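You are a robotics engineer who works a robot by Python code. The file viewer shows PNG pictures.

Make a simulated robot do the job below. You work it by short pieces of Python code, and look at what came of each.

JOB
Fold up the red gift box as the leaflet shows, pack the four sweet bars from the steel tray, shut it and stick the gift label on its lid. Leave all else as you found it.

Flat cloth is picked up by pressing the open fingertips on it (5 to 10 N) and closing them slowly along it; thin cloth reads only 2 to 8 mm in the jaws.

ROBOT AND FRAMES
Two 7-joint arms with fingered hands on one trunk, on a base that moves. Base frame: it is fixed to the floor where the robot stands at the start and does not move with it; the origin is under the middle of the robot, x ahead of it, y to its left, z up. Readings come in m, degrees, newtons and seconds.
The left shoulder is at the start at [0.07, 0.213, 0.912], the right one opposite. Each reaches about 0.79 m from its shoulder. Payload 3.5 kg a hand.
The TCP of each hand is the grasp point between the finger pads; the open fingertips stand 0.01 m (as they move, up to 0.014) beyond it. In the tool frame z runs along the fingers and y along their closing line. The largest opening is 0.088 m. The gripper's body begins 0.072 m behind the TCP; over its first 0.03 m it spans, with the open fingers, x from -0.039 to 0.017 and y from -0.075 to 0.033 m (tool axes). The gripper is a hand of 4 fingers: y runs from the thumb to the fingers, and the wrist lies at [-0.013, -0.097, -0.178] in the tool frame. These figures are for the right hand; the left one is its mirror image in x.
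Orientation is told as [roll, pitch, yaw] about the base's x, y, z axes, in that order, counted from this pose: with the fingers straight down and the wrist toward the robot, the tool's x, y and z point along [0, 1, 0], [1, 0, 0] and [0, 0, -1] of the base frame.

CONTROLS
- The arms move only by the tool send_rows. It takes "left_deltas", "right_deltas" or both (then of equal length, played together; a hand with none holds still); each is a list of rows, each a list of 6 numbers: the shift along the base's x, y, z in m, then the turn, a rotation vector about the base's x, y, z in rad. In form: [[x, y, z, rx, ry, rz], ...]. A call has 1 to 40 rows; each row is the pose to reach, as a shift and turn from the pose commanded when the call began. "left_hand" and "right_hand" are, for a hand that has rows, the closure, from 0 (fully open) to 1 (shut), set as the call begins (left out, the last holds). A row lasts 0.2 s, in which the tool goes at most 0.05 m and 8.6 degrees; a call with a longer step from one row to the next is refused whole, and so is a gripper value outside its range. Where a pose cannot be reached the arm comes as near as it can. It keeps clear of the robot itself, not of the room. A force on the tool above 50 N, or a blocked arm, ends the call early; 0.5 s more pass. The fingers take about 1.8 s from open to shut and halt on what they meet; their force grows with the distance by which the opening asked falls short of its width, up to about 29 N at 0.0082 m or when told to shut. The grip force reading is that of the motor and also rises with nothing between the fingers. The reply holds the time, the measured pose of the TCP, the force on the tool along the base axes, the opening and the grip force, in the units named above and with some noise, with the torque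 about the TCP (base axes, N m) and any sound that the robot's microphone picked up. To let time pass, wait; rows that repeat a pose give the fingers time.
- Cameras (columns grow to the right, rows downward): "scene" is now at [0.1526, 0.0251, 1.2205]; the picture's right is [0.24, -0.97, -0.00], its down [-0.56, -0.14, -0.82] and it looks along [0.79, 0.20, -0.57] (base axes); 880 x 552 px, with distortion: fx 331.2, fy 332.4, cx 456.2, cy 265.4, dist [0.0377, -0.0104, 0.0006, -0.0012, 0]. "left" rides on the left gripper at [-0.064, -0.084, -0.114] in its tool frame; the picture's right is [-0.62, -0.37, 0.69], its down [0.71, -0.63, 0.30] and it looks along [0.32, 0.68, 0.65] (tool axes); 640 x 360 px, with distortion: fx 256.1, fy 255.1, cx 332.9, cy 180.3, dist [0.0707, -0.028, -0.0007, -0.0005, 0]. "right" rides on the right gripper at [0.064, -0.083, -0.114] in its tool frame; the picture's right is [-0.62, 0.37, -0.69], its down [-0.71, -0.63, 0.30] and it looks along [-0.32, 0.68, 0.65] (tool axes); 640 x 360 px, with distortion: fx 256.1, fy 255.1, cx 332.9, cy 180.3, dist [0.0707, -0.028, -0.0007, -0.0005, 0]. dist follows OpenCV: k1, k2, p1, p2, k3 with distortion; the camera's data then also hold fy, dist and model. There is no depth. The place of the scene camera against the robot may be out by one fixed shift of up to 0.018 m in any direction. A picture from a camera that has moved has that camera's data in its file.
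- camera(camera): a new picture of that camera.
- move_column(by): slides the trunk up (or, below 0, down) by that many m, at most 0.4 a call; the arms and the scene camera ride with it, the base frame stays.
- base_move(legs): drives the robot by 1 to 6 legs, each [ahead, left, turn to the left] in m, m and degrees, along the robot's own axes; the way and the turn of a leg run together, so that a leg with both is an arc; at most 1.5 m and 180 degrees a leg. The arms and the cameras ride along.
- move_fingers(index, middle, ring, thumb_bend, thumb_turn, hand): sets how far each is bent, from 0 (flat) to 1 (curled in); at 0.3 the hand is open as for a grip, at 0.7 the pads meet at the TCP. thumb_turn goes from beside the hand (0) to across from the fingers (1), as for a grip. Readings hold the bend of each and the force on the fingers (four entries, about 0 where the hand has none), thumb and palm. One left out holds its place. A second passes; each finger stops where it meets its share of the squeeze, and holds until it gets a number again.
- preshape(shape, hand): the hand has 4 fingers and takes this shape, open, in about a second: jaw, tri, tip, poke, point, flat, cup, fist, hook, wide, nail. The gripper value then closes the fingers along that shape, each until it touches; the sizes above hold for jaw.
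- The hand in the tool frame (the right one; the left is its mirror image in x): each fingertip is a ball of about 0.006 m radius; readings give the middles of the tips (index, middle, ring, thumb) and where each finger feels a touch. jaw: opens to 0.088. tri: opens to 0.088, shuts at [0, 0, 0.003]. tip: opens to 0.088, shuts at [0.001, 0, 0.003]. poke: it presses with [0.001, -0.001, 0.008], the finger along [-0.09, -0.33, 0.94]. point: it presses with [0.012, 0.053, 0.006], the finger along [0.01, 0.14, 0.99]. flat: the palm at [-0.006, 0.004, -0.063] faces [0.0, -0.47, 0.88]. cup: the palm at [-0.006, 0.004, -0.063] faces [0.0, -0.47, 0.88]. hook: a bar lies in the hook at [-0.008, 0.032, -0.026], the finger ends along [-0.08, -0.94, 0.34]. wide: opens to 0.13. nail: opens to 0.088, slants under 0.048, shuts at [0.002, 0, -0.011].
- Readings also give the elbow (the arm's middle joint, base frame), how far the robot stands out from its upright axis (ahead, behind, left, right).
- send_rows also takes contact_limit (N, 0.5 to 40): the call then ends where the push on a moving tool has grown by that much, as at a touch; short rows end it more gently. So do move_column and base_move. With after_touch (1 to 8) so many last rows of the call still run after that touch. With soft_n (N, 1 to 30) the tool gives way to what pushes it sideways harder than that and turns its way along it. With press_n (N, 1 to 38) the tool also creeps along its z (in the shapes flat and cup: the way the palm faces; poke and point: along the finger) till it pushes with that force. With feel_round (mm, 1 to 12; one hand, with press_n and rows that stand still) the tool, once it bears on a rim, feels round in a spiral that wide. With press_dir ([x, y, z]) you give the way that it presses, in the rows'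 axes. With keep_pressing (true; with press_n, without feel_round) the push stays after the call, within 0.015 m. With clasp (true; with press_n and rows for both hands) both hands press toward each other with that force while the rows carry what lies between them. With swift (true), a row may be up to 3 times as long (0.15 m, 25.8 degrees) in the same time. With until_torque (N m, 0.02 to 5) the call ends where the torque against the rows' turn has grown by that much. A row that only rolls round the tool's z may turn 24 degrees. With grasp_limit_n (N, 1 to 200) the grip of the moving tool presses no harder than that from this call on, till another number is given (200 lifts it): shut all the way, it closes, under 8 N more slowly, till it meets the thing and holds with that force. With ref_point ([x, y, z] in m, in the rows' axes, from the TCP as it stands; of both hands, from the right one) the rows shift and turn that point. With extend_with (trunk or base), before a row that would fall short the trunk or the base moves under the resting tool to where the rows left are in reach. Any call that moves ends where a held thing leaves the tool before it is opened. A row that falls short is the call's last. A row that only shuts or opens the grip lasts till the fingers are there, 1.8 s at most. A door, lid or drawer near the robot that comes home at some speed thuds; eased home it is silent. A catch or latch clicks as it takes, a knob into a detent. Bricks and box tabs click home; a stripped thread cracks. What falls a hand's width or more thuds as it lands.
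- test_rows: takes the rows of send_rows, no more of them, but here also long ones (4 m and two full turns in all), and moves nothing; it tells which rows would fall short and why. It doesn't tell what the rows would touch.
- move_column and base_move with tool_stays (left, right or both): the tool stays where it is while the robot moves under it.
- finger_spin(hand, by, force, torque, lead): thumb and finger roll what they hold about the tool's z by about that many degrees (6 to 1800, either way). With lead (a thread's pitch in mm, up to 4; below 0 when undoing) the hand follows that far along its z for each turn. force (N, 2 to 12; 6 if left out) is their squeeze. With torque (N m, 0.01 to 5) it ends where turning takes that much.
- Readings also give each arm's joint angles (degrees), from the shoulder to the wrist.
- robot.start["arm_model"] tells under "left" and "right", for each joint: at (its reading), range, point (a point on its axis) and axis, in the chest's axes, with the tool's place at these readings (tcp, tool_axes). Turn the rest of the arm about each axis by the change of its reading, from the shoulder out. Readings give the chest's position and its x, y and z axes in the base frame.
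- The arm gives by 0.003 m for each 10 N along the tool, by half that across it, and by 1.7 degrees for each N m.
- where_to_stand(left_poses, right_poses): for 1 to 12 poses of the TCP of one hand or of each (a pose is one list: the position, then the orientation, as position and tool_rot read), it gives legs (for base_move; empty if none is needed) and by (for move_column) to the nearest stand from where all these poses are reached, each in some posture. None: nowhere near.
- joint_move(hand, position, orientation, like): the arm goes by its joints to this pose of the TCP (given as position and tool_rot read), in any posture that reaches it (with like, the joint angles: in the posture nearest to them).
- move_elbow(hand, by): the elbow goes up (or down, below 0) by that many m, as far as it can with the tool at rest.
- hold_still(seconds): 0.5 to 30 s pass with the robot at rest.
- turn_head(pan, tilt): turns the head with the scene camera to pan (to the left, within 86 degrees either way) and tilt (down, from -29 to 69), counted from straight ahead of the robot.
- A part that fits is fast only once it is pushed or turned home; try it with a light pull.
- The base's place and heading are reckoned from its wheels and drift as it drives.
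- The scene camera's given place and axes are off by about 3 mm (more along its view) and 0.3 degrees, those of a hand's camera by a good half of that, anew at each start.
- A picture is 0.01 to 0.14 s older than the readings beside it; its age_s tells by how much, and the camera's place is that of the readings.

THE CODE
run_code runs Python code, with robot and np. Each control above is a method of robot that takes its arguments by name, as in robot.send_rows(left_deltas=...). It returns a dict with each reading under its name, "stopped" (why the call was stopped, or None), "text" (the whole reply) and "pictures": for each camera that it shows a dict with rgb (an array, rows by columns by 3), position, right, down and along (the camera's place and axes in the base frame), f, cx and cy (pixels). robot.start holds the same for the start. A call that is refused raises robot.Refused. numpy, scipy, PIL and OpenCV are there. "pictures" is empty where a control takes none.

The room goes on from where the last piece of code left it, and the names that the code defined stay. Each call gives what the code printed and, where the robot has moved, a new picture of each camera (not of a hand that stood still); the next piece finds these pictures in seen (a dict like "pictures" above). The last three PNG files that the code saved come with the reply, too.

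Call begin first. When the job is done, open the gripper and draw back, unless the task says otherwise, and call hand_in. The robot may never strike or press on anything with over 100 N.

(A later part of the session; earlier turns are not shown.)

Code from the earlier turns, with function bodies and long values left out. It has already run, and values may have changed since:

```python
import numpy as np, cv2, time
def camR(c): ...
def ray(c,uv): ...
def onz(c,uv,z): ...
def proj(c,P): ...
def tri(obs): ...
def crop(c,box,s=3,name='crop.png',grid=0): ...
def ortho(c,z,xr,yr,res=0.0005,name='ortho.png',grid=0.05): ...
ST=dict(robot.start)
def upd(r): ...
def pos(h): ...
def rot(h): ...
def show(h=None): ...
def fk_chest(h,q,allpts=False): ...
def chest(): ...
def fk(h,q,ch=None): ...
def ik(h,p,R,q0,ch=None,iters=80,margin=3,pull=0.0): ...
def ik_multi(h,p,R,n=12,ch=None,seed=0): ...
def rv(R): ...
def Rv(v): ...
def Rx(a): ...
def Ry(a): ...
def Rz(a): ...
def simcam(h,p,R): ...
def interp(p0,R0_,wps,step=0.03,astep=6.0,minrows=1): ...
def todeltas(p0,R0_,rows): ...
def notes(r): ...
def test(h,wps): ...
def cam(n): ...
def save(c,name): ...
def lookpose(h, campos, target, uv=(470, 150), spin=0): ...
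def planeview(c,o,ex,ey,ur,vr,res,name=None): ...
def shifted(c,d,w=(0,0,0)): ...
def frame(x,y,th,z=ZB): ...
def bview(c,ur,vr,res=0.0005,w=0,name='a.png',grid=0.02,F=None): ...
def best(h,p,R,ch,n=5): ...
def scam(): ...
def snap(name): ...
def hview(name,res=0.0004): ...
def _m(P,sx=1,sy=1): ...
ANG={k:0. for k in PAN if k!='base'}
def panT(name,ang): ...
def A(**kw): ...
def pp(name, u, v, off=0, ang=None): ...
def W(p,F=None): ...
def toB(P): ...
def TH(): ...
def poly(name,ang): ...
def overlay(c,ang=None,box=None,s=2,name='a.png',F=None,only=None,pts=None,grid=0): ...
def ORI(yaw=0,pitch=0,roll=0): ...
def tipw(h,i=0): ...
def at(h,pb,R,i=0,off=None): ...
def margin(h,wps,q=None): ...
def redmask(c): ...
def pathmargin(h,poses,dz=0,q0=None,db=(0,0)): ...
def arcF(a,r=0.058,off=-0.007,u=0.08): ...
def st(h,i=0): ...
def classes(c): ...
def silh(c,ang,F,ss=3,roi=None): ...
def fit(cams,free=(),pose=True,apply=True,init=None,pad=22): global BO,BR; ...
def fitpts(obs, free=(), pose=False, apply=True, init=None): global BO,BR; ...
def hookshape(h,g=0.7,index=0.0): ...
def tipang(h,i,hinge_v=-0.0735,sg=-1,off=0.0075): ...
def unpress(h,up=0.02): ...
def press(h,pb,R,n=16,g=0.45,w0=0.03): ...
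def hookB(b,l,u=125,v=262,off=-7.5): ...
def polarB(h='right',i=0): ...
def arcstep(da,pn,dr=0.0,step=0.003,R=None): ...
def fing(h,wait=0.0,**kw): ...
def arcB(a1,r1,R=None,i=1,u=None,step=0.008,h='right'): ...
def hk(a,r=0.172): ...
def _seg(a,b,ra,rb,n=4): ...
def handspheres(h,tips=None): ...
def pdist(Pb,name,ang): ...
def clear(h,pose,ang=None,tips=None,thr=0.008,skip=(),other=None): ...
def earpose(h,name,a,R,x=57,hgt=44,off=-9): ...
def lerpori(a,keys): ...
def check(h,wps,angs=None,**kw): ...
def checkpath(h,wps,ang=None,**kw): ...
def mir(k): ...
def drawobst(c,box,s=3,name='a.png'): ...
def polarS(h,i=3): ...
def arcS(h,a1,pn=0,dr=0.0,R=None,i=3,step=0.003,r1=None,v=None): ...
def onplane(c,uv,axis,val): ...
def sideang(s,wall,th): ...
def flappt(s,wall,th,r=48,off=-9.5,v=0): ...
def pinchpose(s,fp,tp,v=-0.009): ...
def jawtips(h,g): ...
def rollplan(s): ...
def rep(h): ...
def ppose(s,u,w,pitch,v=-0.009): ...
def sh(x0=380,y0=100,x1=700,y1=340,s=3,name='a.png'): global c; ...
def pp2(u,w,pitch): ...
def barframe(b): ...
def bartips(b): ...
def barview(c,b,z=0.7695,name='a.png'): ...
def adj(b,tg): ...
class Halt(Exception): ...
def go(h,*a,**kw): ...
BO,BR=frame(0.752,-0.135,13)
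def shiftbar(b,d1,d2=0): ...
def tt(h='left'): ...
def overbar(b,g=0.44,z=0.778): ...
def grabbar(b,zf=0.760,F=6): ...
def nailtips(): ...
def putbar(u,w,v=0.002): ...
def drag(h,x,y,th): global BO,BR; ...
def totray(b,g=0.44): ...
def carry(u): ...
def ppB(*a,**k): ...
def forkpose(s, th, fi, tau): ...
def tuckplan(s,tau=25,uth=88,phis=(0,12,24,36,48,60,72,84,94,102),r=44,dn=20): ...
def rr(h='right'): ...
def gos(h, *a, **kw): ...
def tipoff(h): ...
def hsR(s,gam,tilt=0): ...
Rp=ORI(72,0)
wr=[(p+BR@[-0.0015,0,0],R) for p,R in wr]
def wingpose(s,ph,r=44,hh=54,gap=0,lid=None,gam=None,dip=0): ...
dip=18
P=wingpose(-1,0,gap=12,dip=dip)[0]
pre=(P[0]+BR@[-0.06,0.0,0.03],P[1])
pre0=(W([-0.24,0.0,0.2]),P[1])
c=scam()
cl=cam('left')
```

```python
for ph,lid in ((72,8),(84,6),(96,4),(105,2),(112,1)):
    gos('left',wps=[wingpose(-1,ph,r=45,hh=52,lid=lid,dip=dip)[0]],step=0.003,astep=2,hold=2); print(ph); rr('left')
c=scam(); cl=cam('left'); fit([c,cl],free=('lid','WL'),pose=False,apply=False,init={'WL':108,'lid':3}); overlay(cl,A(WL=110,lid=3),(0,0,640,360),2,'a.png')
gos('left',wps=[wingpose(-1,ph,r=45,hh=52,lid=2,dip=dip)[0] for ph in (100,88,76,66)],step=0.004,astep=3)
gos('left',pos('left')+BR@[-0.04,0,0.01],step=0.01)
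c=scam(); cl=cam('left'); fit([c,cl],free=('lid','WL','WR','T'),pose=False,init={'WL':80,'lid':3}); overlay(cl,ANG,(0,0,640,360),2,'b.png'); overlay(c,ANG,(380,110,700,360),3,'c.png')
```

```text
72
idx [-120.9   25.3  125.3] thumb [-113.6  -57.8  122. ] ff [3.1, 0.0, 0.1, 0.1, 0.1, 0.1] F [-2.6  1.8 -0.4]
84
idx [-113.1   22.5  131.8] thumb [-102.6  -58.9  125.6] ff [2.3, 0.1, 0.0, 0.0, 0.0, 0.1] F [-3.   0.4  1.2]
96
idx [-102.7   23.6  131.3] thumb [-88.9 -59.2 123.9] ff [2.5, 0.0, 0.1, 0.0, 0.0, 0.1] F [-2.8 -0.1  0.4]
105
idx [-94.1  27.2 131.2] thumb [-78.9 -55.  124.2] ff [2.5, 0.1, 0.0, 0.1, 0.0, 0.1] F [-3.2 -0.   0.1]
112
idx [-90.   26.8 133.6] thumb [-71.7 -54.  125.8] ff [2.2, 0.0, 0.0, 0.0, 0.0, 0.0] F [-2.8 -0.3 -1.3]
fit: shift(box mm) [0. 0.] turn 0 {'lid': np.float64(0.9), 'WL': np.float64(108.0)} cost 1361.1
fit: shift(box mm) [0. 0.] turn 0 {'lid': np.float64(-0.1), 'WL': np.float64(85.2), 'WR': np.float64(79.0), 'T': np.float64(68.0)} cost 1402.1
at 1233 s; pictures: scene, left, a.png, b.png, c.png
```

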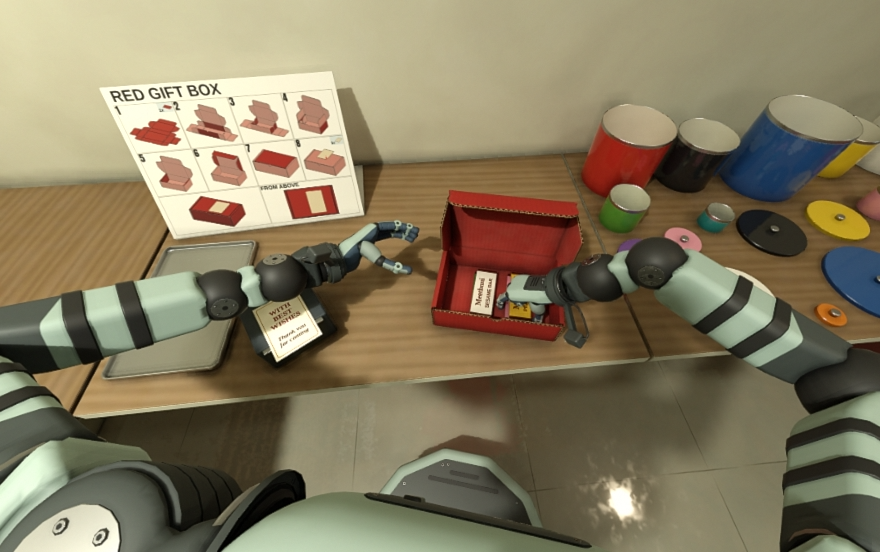

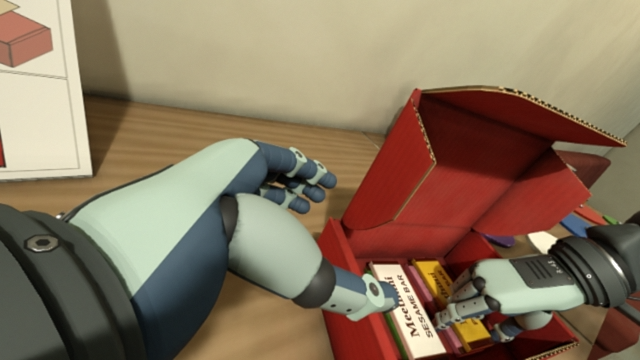

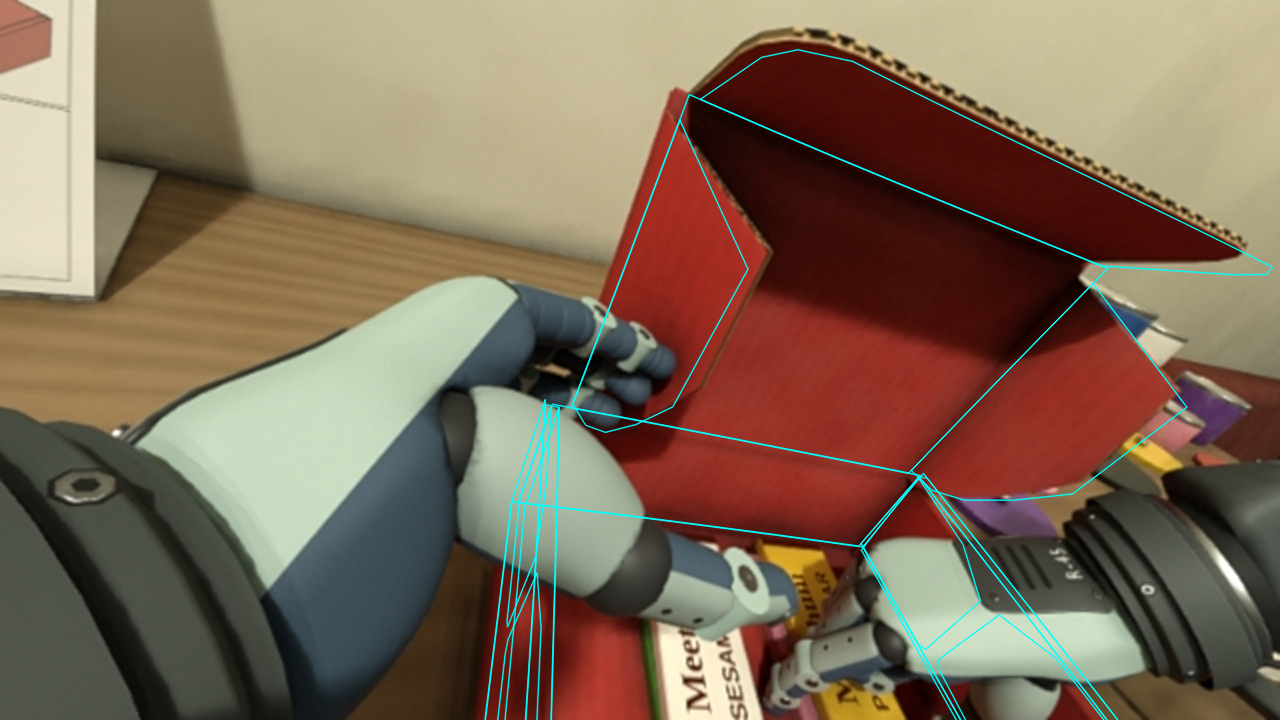

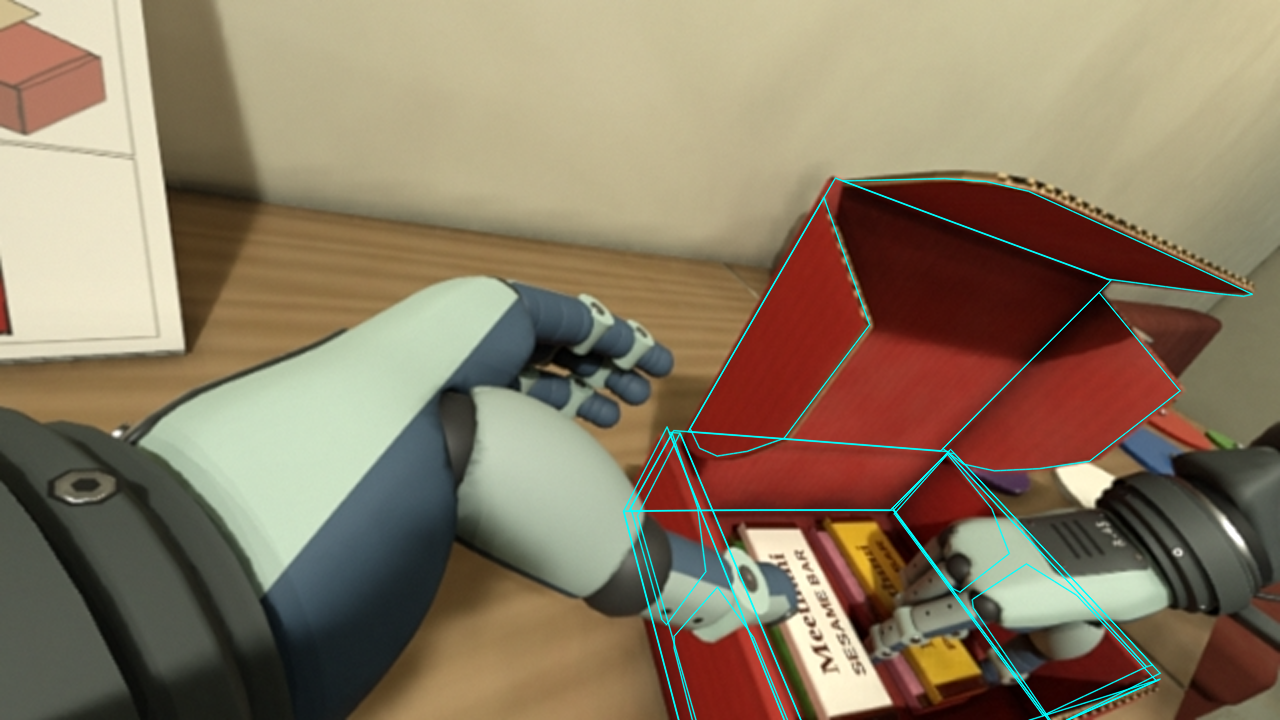

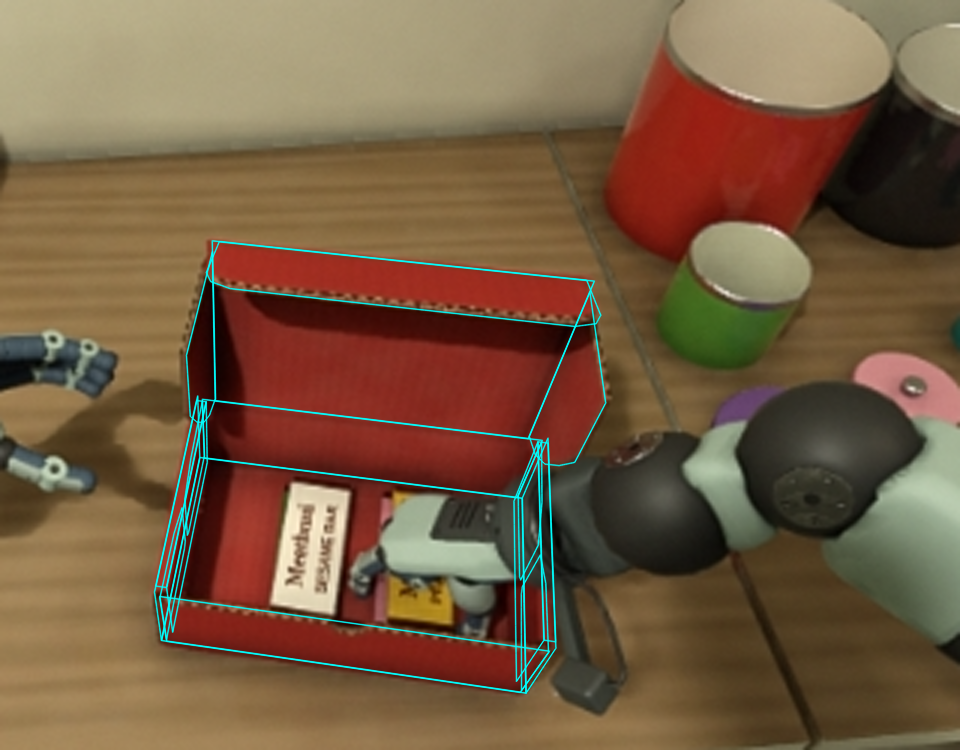

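```python
def vpose(al,ph,tau,u=-0.025,r=36,dl=28,gT=0,gL=0,h='left'):
    ang=A(lid=al,T=ph); s=1 if h=='right' else -1
    th=ppB('T',u*1000,285+r,-9-gT,ang); fi=ppB('lid',u*1000,285-dl,-9-gL,ang)
    d=(fi-th); e=d/np.linalg.norm(d); n=np.array([0,e[2],-e[1]]); t=np.radians(tau)
    z=n*np.cos(t)+np.array([-s,0,0])*np.sin(t); R=np.column_stack([np.cross(e,z),e,z])
    # the finger nearest to the lid sets the opening
    nl=ppB('lid',0,200,-1000,ang)-ppB('lid',0,200,0,ang)
    def gap(g):
        T=jawtips(h,g); return min(((th+R@(T[i]-T[3]))-fi)@nl for i in range(3))
    from scipy.optimize import brentq
    g=brentq(gap,-0.5,1.2); T=jawtips(h,g)
    return (W(th-R@T[3]),BR@R),g,ang
for tau in (0,20,40):
    ps=[vpose(a,p,tau) for a,p in ((0,75),(10,82),(20,85),(35,85),(50,85),(58,104),(68,104))]
    sol=ik_multi('left',*ps[0][0])
    print(tau,[round(p[1],2) for p in ps],[(round(m),np.round(q).astype(int).tolist()) for m,q in sol[:2]])
    for db in (0,-0.06):
      for dz in (0,0.06):
        if sol: print('  ',db,dz,[pathmargin('left',[p[0] for p in ps[:k]],dz=dz,q0=sol[0][1],db=(db,0))[0] for k in (1,3,5,7)])
    w={}
    for P,g,ang in ps:
        for k,v in clear('left',P,ang,tips=jawtips('left',g),thr=0.006).items(): w[k]=min(w.get(k,99),v)
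    print('  ',w)
print(ST['left_joint angles'],chest()[0])
```

```text
0 [0.13, 0.93, 0.63, 0.56, 0.54, 0.61, 0.61] [(9, [105, -14, 13, 15, -28, -102, 47]), (9, [104, -14, 13, 14, -29, -102, 47])]
   0 0 [9, -1, -1, -1]
   0 0.06 [10, -1, -1, -1]
   -0.06 0 [-1, -1, -1, -1]
   -0.06 0.06 [-1, -1, -1, -1]
   {'thumbtip-T': -0.5, 'index-lid': -0.7, 'middle-lid': -5.3, 'ring-lid': -5.9, 'ringtip-lid': -6.6, 'index-T': -6.6, 'ring-T': -5.4, 'middle-T': -6.9, 'indextip-T': -6.3, 'middletip-T': -4.5, 'ringtip-T': -5.1, 'indextip-lid': -7.3, 'middletip-lid': -6.9}
20 [0.03, 1.07, 0.66, 0.57, 0.54, 0.6, 0.59] [(19, [121, -4, 24, 51, 4, -76, 28]), (19, [121, -4, 20, 51, -9, -76, 38])]
   0 0 [19, 19, 10, -1]
   0 0.06 [19, 19, 9, -1]
   -0.06 0 [-1, -1, -1, -1]
   -0.06 0.06 [-1, -1, -1, -1]
   {'thumbtip-T': -0.5, 'middle-lid': -1.4, 'ring-lid': -2.2, 'index-T': 2.1, 'ring-T': -8.2, 'middle-T': -5.2, 'indextip-T': -3.3, 'middletip-T': -7.5, 'ringtip-T': -5.4, 'index-lid': 0.7, 'indextip-lid': -6.8, 'middletip-lid': -7.5, 'ringtip-lid': -7.4}
40 [-0.01, 1.13, 0.68, 0.57, 0.53, 0.58, 0.56] [(37, [115, 14, 58, 61, 46, -53, 6]), (36, [120, 13, 47, 66, 28, -56, 20])]
   0 0 [37, 35, 8, -1]
   0 0.06 [38, 34, 11, 8]
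   -0.06 0 [20, 20, 20, 16]
   -0.06 0.06 [21, 21, 21, 21]
   {'thumbtip-T': -0.5, 'middle-lid': -5.0, 'ring-lid': -7.4, 'ring-T': -7.7, 'middle-T': -5.0, 'indextip-T': 1.1, 'middletip-T': -6.4, 'ringtip-T': -2.5, 'index-lid': -0.2, 'indextip-lid': -6.2, 'middletip-lid': -6.8, 'ringtip-lid': -7.1}
[91.0, 78.9, 60.8, 124.8, -9.1, 1.4, -26.7] [ 0.2323 -0.0827  1.07  ]
at 1233 s; pictures: none, as the robot has not moved
```

```python
ppB=pp
def vpose(al,ph,tau,u=-0.025,r=36,dl=28,gT=0,gL=0,h='left'):
    ang=A(lid=al,T=ph); s=1 if h=='right' else -1
    th=pp('T',u*1000,285+r,-9-gT,ang); fi=pp('lid',u*1000,285-dl,-9-gL,ang)
    d=(fi-th); e=d/np.linalg.norm(d); n=np.array([0,e[2],-e[1]]); t=np.radians(tau)
    z=n*np.cos(t)+np.array([-s,0,0])*np.sin(t); R=np.column_stack([np.cross(e,z),e,z])
    nl=pp('lid',0,200,-1000,ang)-pp('lid',0,200,0,ang)
    def gap(g):
        T=jawtips(h,g); return min(((th+R@(T[i]-T[3]))-fi)@nl for i in range(3))
    from scipy.optimize import brentq
    g=brentq(gap,-0.5,1.2); T=jawtips(h,g)
    return (W(th-R@T[3]),BR@R),g,ang
for tau in (20,35,50):
    ps=[vpose(a,p,tau) for a,p in ((0,75),(10,82),(20,85),(35,85),(50,85),(58,104),(68,104))]
    sol=ik_multi('left',*ps[0][0])
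    print(tau,[round(p[1],2) for p in ps],[(round(m),np.round(q).astype(int).tolist()) for m,q in sol[:2]])
    for db in (0,-0.05):
      for dz in (0,0.06):
        if sol: print('  ',db,dz,[pathmargin('left',[p[0] for p in ps[:k]],dz=dz,q0=sol[0][1],db=(db,0))[0] for k in (1,3,5,7)])
    w={}
    for P,g,ang in ps:
        for k,v in clear('left',P,ang,tips=jawtips('left',g),thr=0.006).items(): w[k]=min(w.get(k,99),v)
    print('  ',w)
    P,g,ang=ps[3]; print([np.round(toB(P[0]+P[1]@t)*1000) for t in jawtips('left',g)],np.round(pp('lid',0,285,0,ang)*1000))
```

```text
20 [0.37, 0.4, 0.41, 0.41, 0.41, 0.5, 0.5] [(20, [124, -3, 26, 55, 7, -75, 26]), (20, [124, -3, 28, 54, 14, -75, 21])]
   0 0 [20, 20, 11, -1]
   0 0.06 [20, 20, 12, -1]
   -0.05 0 [-1, -1, -1, -1]
   -0.05 0.06 [12, 12, 12, 9]
   {'middletip-lid': 0.2, 'ringtip-lid': 0.0, 'indextip-lid': 2.2, 'thumbtip-T': -0.5}
[array([-20.,  18., 168.]), array([-33.,  18., 163.]), array([-47.,  19., 161.]), array([-25., -45., 175.])] [  0.  -9. 185.]
35 [0.3, 0.34, 0.36, 0.36, 0.36, 0.46, 0.46] [(33, [118, 10, 55, 59, 50, -58, 2]), (33, [123, 10, 42, 65, 26, -61, 20])]
   0 0 [33, 33, 9, -1]
   0 0.06 [35, 35, 12, 8]
   -0.05 0 [19, 19, 19, 14]
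   -0.05 0.06 [21, 21, 21, 9]
   {'ringtip-lid': -0.0, 'middletip-lid': 2.0, 'thumbtip-T': -0.5, 'indextip-lid': 5.8}
[array([-20.,  23., 169.]), array([-32.,  23., 160.]), array([-45.,  23., 155.]), array([-25., -45., 175.])] [  0.  -9. 185.]
50 [0.24, 0.29, 0.31, 0.31, 0.31, 0.43, 0.43] [(47, [116, 24, 61, 76, 36, -44, 20]), (44, [123, 21, 44, 79, 14, -47, 35])]
   0 0 [47, 34, 9, 8]
   0 0.06 [48, 35, 14, 14]
   -0.05 0 [37, 37, 20, 18]
   -0.05 0.06 [38, 38, 24, 22]
   {'ringtip-lid': -0.0, 'middletip-lid': 3.7, 'thumbtip-T': -0.5, 'palm-lid': -0.9, 'palm-T': 0.6, 'palm-WL': 5.3}
[array([-21.,  28., 169.]), array([-30.,  27., 158.]), array([-41.,  27., 150.]), array([-25., -45., 175.])] [  0.  -9. 185.]
at 1233 s; pictures: none, as the robot has not moved
```

```python
wr=[(W([0.0445,-0.035,0.03]),Rp),(W([0.05,-0.05,0.095]),Rp),(W([0.20,-0.09,0.14]),ORI(72,-20))]
print(checkpath('right',wr,thr=0.012))
gos('right',wps=wr[:1],step=0.005); go('right',wps=wr[1:],step=0.015)
upd(robot.preshape(shape='jaw',hand='right'))
go('left',pos('left')+BR@[-0.02,-0.01,0.08])
r=upd(robot.move_column(by=0.04)); print(notes(r))
r=upd(robot.base_move(legs=[[-0.05,0,0]])); print(notes(r)[1:] )
upd(robot.turn_head(pan=2,tilt=52))
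c=scam(); cl=cam('left'); cr=cam('right'); fit([c],free=('lid',)); fit([c,cl,cr],free=('lid','WL','WR','T')); print(BO,TH())
overlay(c,ANG,(320,130,600,360),4,'a.png')
```

```text
({'thumbtip-base': 4.3, 'indextip-base': 4.5, 'thumbtip-table': 7.3, 'indextip-table': 7.5}, [23, 19, 16, 19, 23, 21, 21, 23])
['stops so far: 1, the hardest at 51 N']
[]
fit: shift(box mm) [-0.5 -1.3] turn 0.54 {'lid': np.float64(-0.9)} cost 321.9
fit: shift(box mm) [-2.7 -2. ] turn -0.31 {'lid': np.float64(-1.8), 'WL': np.float64(87.6), 'WR': np.float64(77.8), 'T': np.float64(69.8)} cost 1520.1
[ 0.702 -0.004  0.763] 12.230104964548323
at 1246 s; pictures: scene, right, left, a.png
```

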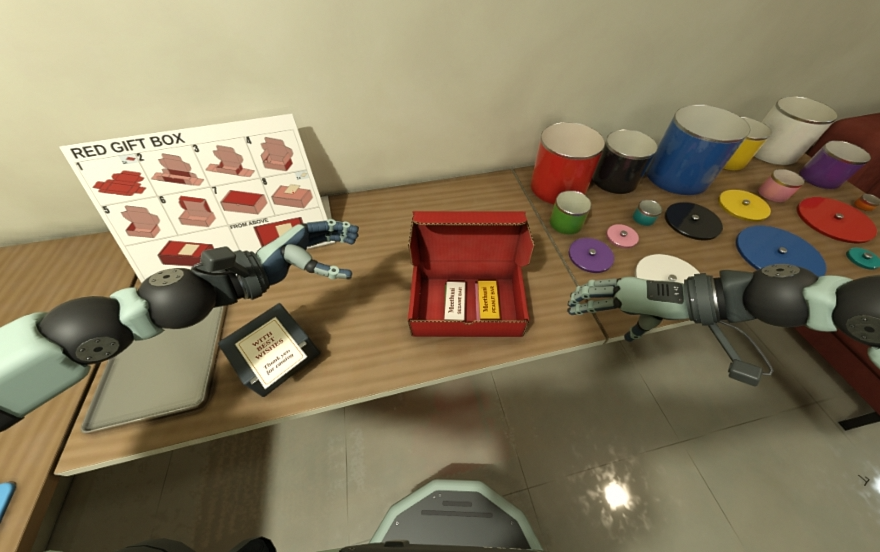

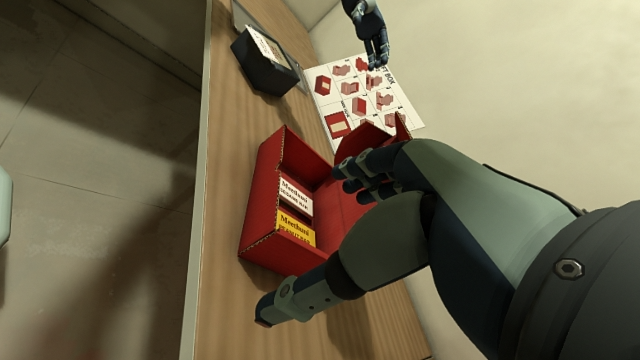

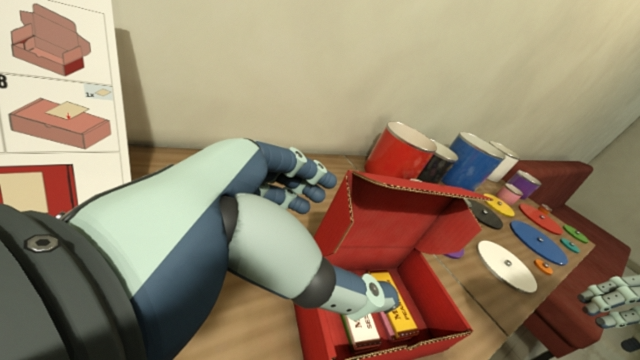

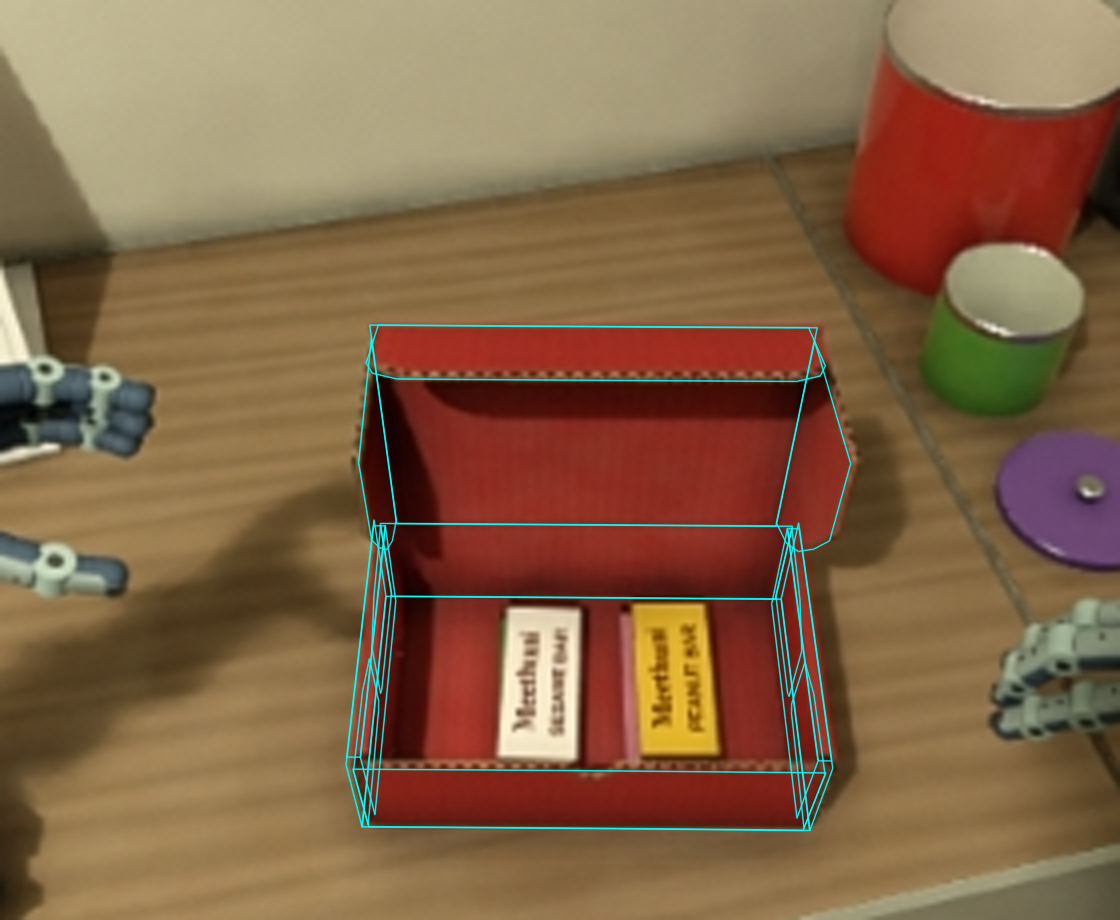

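```python
BO,BR=frame(0.7035,-0.0053,12.3); ANG.update(F=89,WL=86,WR=78,T=68,lid=-1)
def go2(PL,PR,step=0.004,astep=2.5,hold=2,**kw):
    a=interp(pos('left'),rot('left'),PL,step,astep); b=interp(pos('right'),rot('right'),PR,step,astep)
    n=max(len(a),len(b)); assert n+hold<=40
    res=lambda x:[x[min(len(x)-1,int(np.ceil((i+1)*len(x)/n))-1)] for i in range(n)]+[x[-1]]*hold
    r=upd(robot.send_rows(left_deltas=todeltas(pos('left'),rot('left'),res(a)),right_deltas=todeltas(pos('right'),rot('right'),res(b)),**kw))
    n_=[l for l in notes(r) if not l.startswith('stops so far')]
    if n_: print(n_)
    if r['stopped'] and 'left the tool' not in r['stopped']: raise Halt(r['stopped'])
    return r
TAU=38
PV,gV,_=vpose(-1,68,TAU,gT=6,gL=8); print(gV)
preV=(PV[0]-PV[1][:,2]*0.05,PV[1]); preV0=(W([-0.16,0.02,0.27]),PV[1])
print(checkpath('left',[preV0,preV,PV],tips=jawtips('left',gV),thr=0.012))
PW=wingpose(1,78,r=42,hh=85,gap=10,lid=-1,gam=-8)[0]; preW=(PW[0]+BR@[0.06,-0.01,0],PW[1])
print(checkpath('right',[preW,PW],tips=jawtips('right',0.2),thr=0.012))
test('left',[preV0,preV,PV]); test('right',[preW,PW])
```

```text
0.16332180587730483
({'indextip-lid': 5.6, 'indextip-T': 7.0, 'middletip-lid': 4.6, 'middletip-WL': 7.1, 'middletip-T': 7.8, 'ringtip-lid': 8.0, 'ringtip-WL': 9.6, 'thumbtip-T': 5.5}, [19, 26, 35, 34, 27, 19, 16, 22, 26, 12, -1, 15, 25])
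({'middletip-WR': 9.0, 'indextip-WR': 8.9}, [26, 27, 28, 28, 28, 28, 28, 27, 26, 25, 24, 25, 25])
left hand would fall short: row 10 (row 10: the arm is stretched; short by 0.022 m and 0.0 degrees; another posture of the arm reaches the last pose; with extend_with the robot looks for a place from which the rows are in reach)
left fingertips at the last pose, as now bent (base frame): [[0.798, 0.037, 0.939], [0.789, 0.046, 0.933], [0.781, 0.058, 0.929], [0.745, 0.03, 1.002]]
every row is in reach
right fingertips at the last pose, as now bent (base frame): [[0.776, -0.125, 0.93], [0.776, -0.124, 0.915], [0.775, -0.128, 0.902], [0.676, -0.134, 0.929]]
at 1249 s; pictures: scene
```

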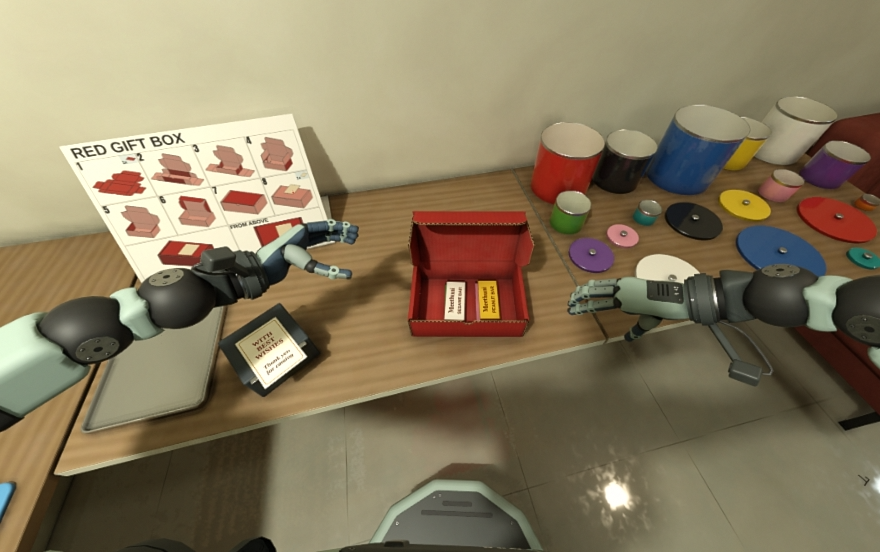

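```python
DL=22
PV,gV,_=vpose(-1,68,TAU,gT=7,gL=10,dl=DL); print(gV)
preV=(PV[0]+BR@[-0.05,0,0.025],PV[1]); preV0=(PV[0]+BR@[-0.14,0,0.045],PV[1])
print(checkpath('left',[preV0,preV,PV],tips=jawtips('left',gV),thr=0.012)); test('left',[preV0,preV,PV])
go('left',wps=[preV0],left_hand=gV); go('left',wps=[preV,PV],step=0.008); rr('left'); print(ST['left_joint angles'])
go('right',wps=[preW],right_hand=0.2); go('right',wps=[PW],step=0.01); rr()
c=scam(); cl=cam('left'); cr=cam('right'); overlay(c,ANG,(320,130,600,360),4,'a.png'); overlay(cr,ANG,(0,0,640,360),2,'b.png')
```

```text
0.21735802216584033
({'ringtip-lid': 9.7, 'ringtip-WL': 11.1, 'thumbtip-T': 6.5}, [22, 33, 41, 32, 25, 24, 24, 24, 22, 20, 18])
every row is in reach
left fingertips at the last pose, as now bent (base frame): [[0.801, 0.038, 0.945], [0.792, 0.047, 0.939], [0.785, 0.059, 0.935], [0.744, 0.03, 1.005]]
idx [-20.6 102.9 179.7] thumb [-25.8  45.9 239.4] ff [0.0, 0.1, 0.0, 0.1, 0.1, 0.1] F [ 0.2  0.6 -0.3]
[106.0, -3.0, 44.7, 26.1, 50.4, -73.6, -6.5]
idx [131.7  37.3 168.5] thumb [119.3 -44.5 167.1] ff [0.1, 0.0, 0.1, 0.0, 0.0, 0.0] F [-0.1 -0.1  0.6]
at 1266 s; pictures: scene, right, left, a.png, b.png
```

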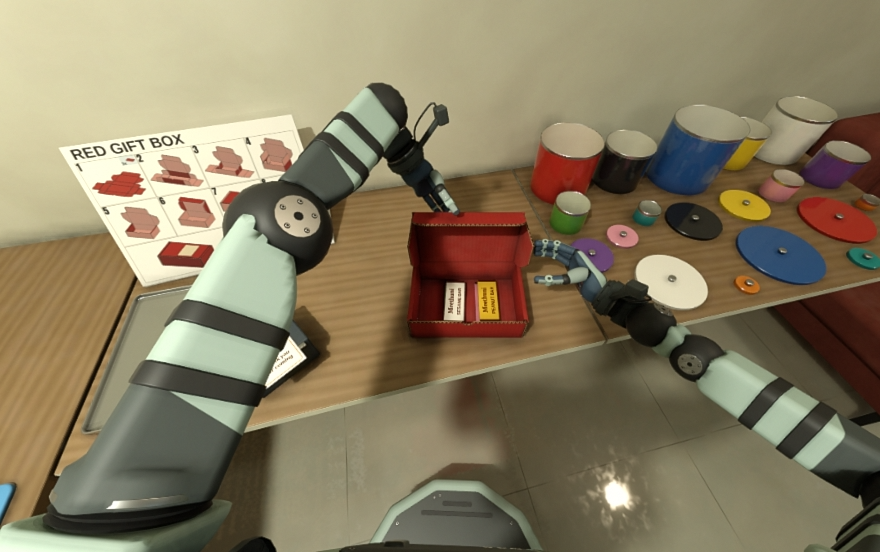

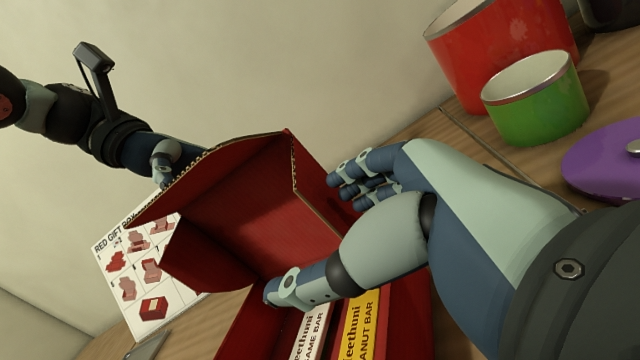

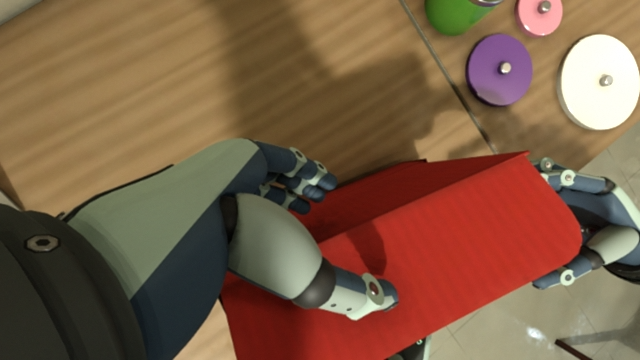

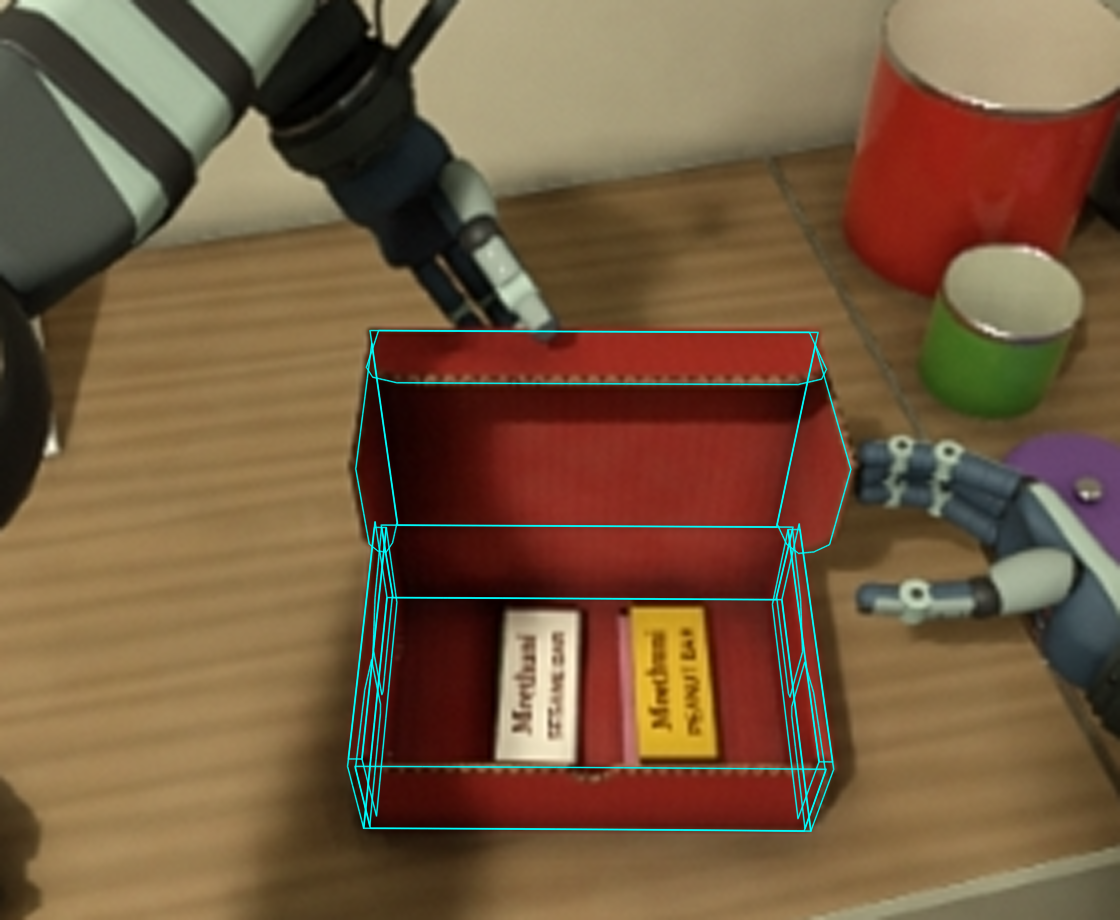

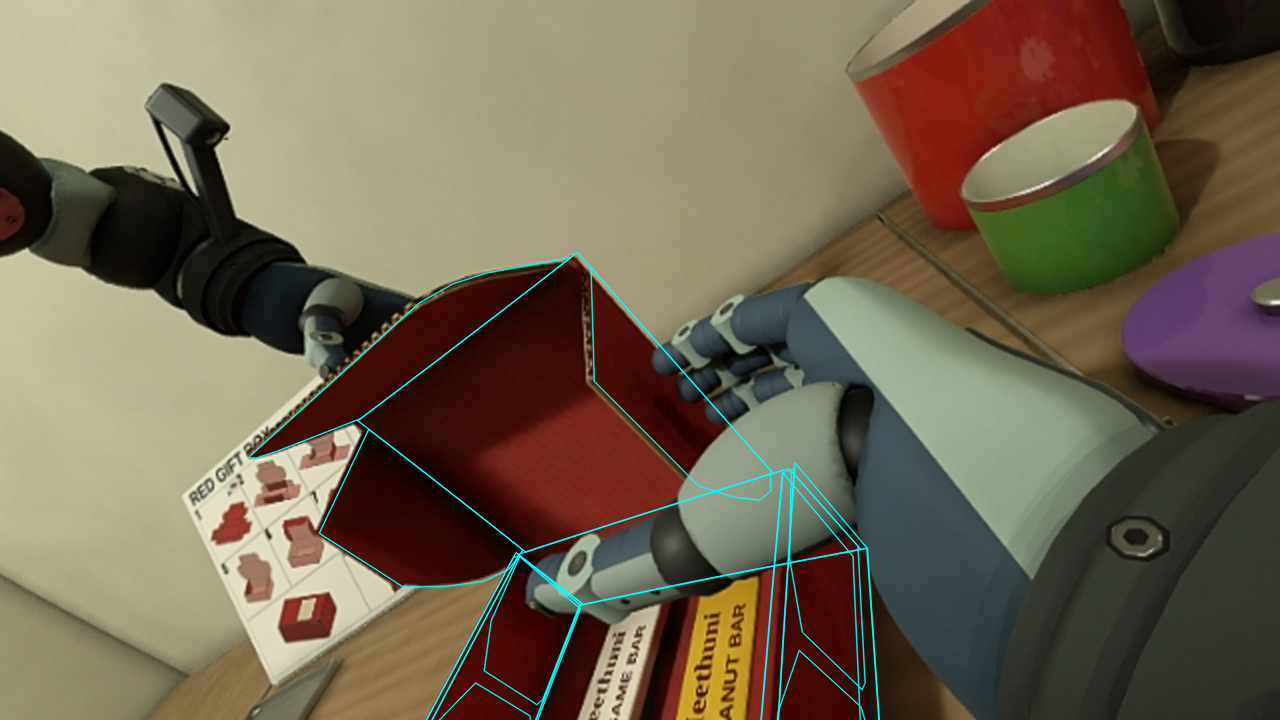

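```python
def stepL(al,ph,wr=92,guide=True,hh=85,**kw):
    PV,g,ang=vpose(al,ph,TAU,dl=DL,**kw)
    if guide:
        PW=wingpose(1,wr,r=42,hh=hh,lid=al,gam=12)[0]; go2([PV],[PW],left_hand=g)
    else: gos('left',wps=[PV],step=0.004,astep=2.5,left_hand=g,hold=2)
    print('al',al,'T',ph); rr('left'); rr('right')
stepL(0,76); stepL(8,82); stepL(16,84); stepL(25,85)
c=scam(); cl=cam('left'); cr=cam('right'); a_=A(lid=25,T=85,WR=92); overlay(c,a_,(320,130,600,360),4,'a.png'); overlay(cr,a_,(0,0,640,360),2,'b.png')
```

```text
al 0 T 76
idx [-18.8  89.6 185.1] thumb [-23.6  38.  230.8] ff [0.0, 0.0, 0.0, 0.0, 0.9, 0.0] F [0.7 0.1 1.6]
idx [110.2  29.5 165.9] thumb [126.9 -51.6 164.9] ff [0.0, 0.7, 0.0, 0.1, 0.0, 0.1] F [ 0.4  0.3 -0.3]
al 8 T 82
idx [-18.7  70.8 186.8] thumb [-24.8  12.1 220.5] ff [0.0, 0.0, 0.0, 0.0, 2.2, 0.0] F [-0.2 -0.5  1.9]
idx [111.4  19.8 160.9] thumb [128.  -61.3 159.2] ff [0.1, 0.6, 0.0, 0.0, 0.0, 0.1] F [0.2 0.6 0.4]
al 16 T 84
idx [-23.4  57.7 185.7] thumb [-25.   -5.  208.3] ff [0.0, 0.0, 0.0, 0.1, 2.1, 0.0] F [0.  0.  1.6]
idx [110.5   7.  151.5] thumb [127.  -74.1 149.8] ff [0.1, 0.6, 0.0, 0.0, 0.0, 0.0] F [ 1.3  0.1 -0.4]
al 25 T 85
idx [-19.6  37.6 183. ] thumb [-23.9 -24.5 194.8] ff [0.0, 0.0, 0.1, 0.0, 2.5, 0.0] F [-0.6  0.5  3.8]
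idx [111.3  -1.3 140.8] thumb [128.4 -82.3 139.7] ff [0.0, 0.7, 0.0, 0.0, 0.0, 0.0] F [ 0.8 -0.3  0.5]
at 1274 s; pictures: scene, right, left, a.png, b.png
```

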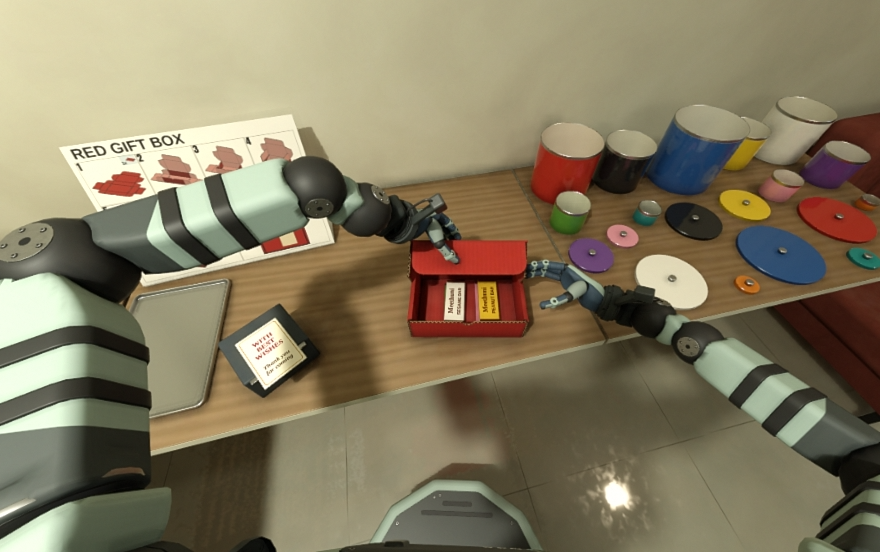

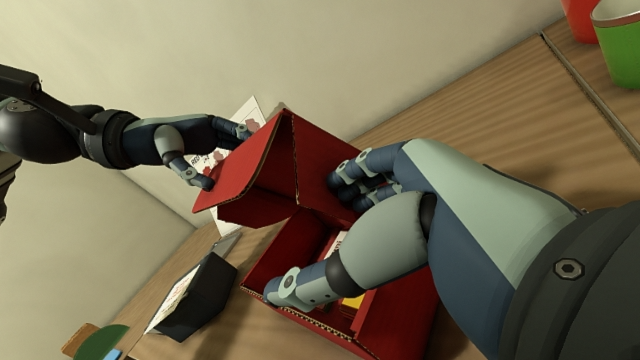

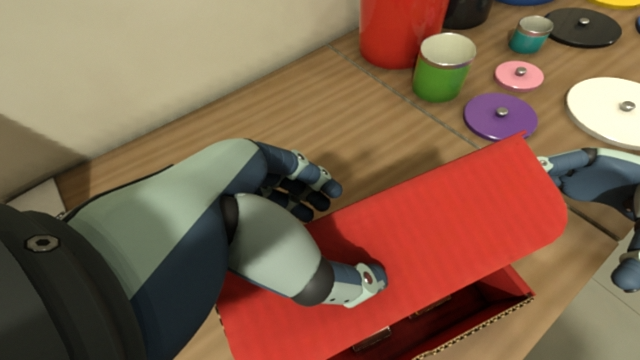

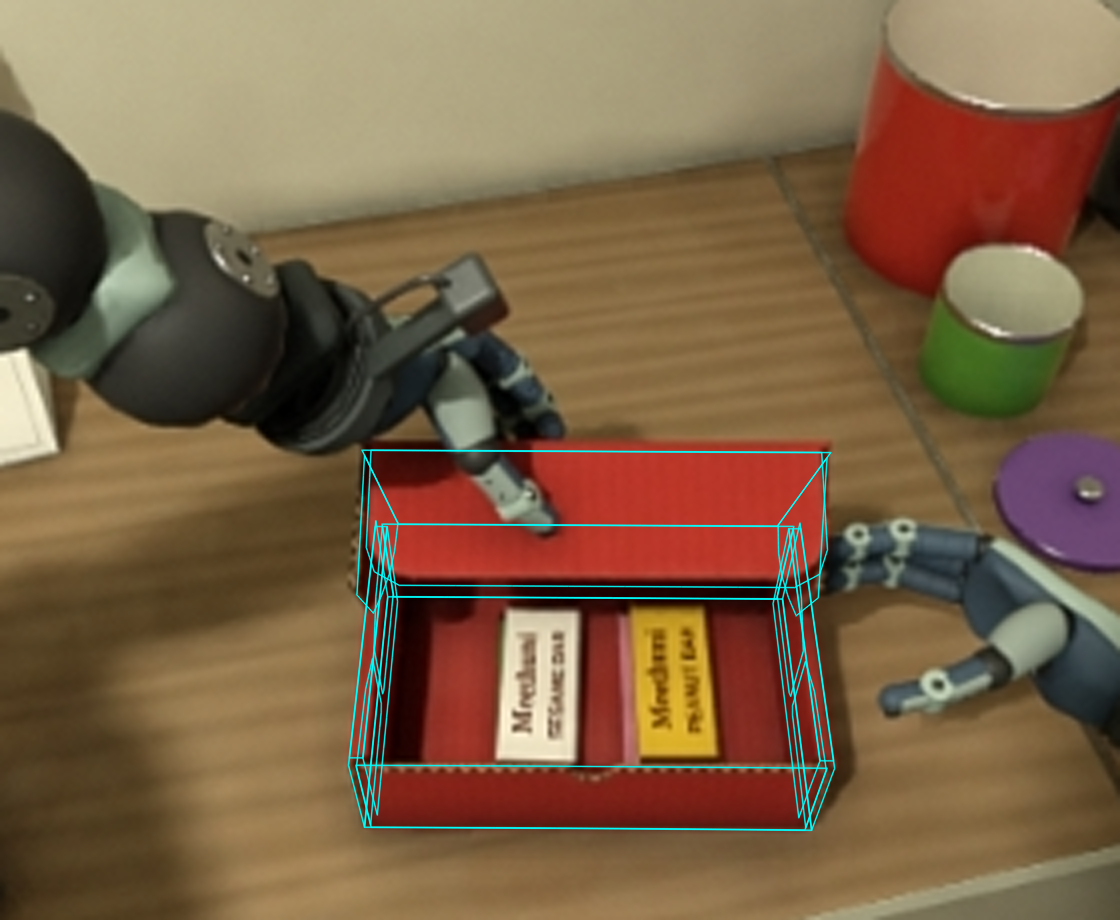

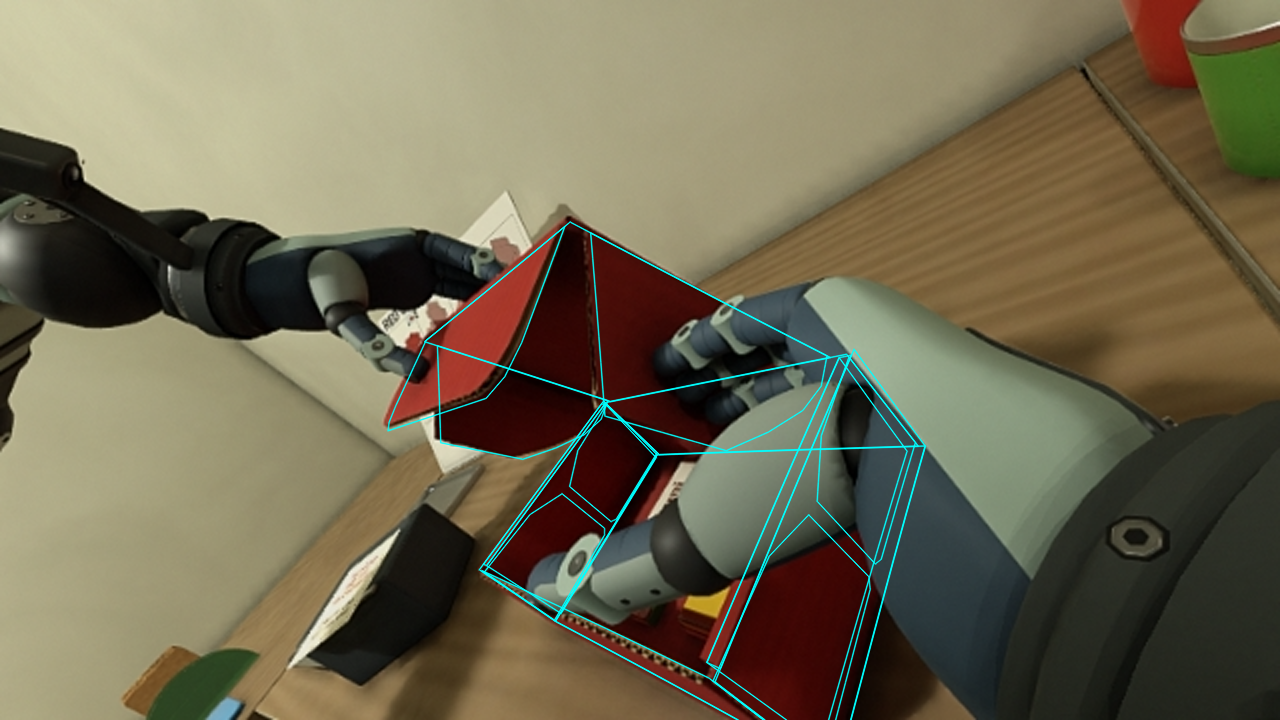

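```python
for al in (30,35,40):
    stepL(al,85,hh=95)
    if sum(ST['left_finger forces'][:3])>3: print('resisting'); break
c=scam(); cl=cam('left'); cr=cam('right'); a_=A(lid=al,T=85,WR=92); overlay(c,a_,(380,190,580,350),6,'a.png'); overlay(cr,a_,(0,0,640,360),2,'b.png')
```

```text
al 30 T 85
idx [-20.6  28.9 178.2] thumb [-24.2 -35.8 183.4] ff [0.0, 0.0, 0.5, 0.0, 2.1, 0.1] F [1.  0.6 2.3]
idx [111.  -11.8 143.6] thumb [128.  -92.8 142.5] ff [0.0, 0.9, 0.0, 0.0, 0.0, 0.1] F [ 0.6 -1.   0.8]
al 35 T 85
idx [-21.5  17.8 172. ] thumb [-24.9 -47.1 171.6] ff [0.0, 0.0, 0.5, 0.0, 2.2, 0.0] F [ 1.9 -0.3  2.6]
idx [110.7 -15.9 135.1] thumb [127.  -97.  133.8] ff [0.4, 0.9, 0.0, 0.0, 0.1, 0.0] F [ 0.8 -1.1  1.5]
al 40 T 85
idx [-20.9  10.7 170.9] thumb [-24.7 -54.4 165.5] ff [0.0, 0.0, 0.5, 0.0, 1.9, 0.0] F [ 0.3 -0.6  2.6]
idx [110.1 -21.8 128.6] thumb [ 127.  -102.8  127.1] ff [0.1, 0.6, 0.0, 0.1, 0.1, 0.0] F [ 1.1 -1.   0.6]
at 1278 s; pictures: scene, right, left, a.png, b.png
```

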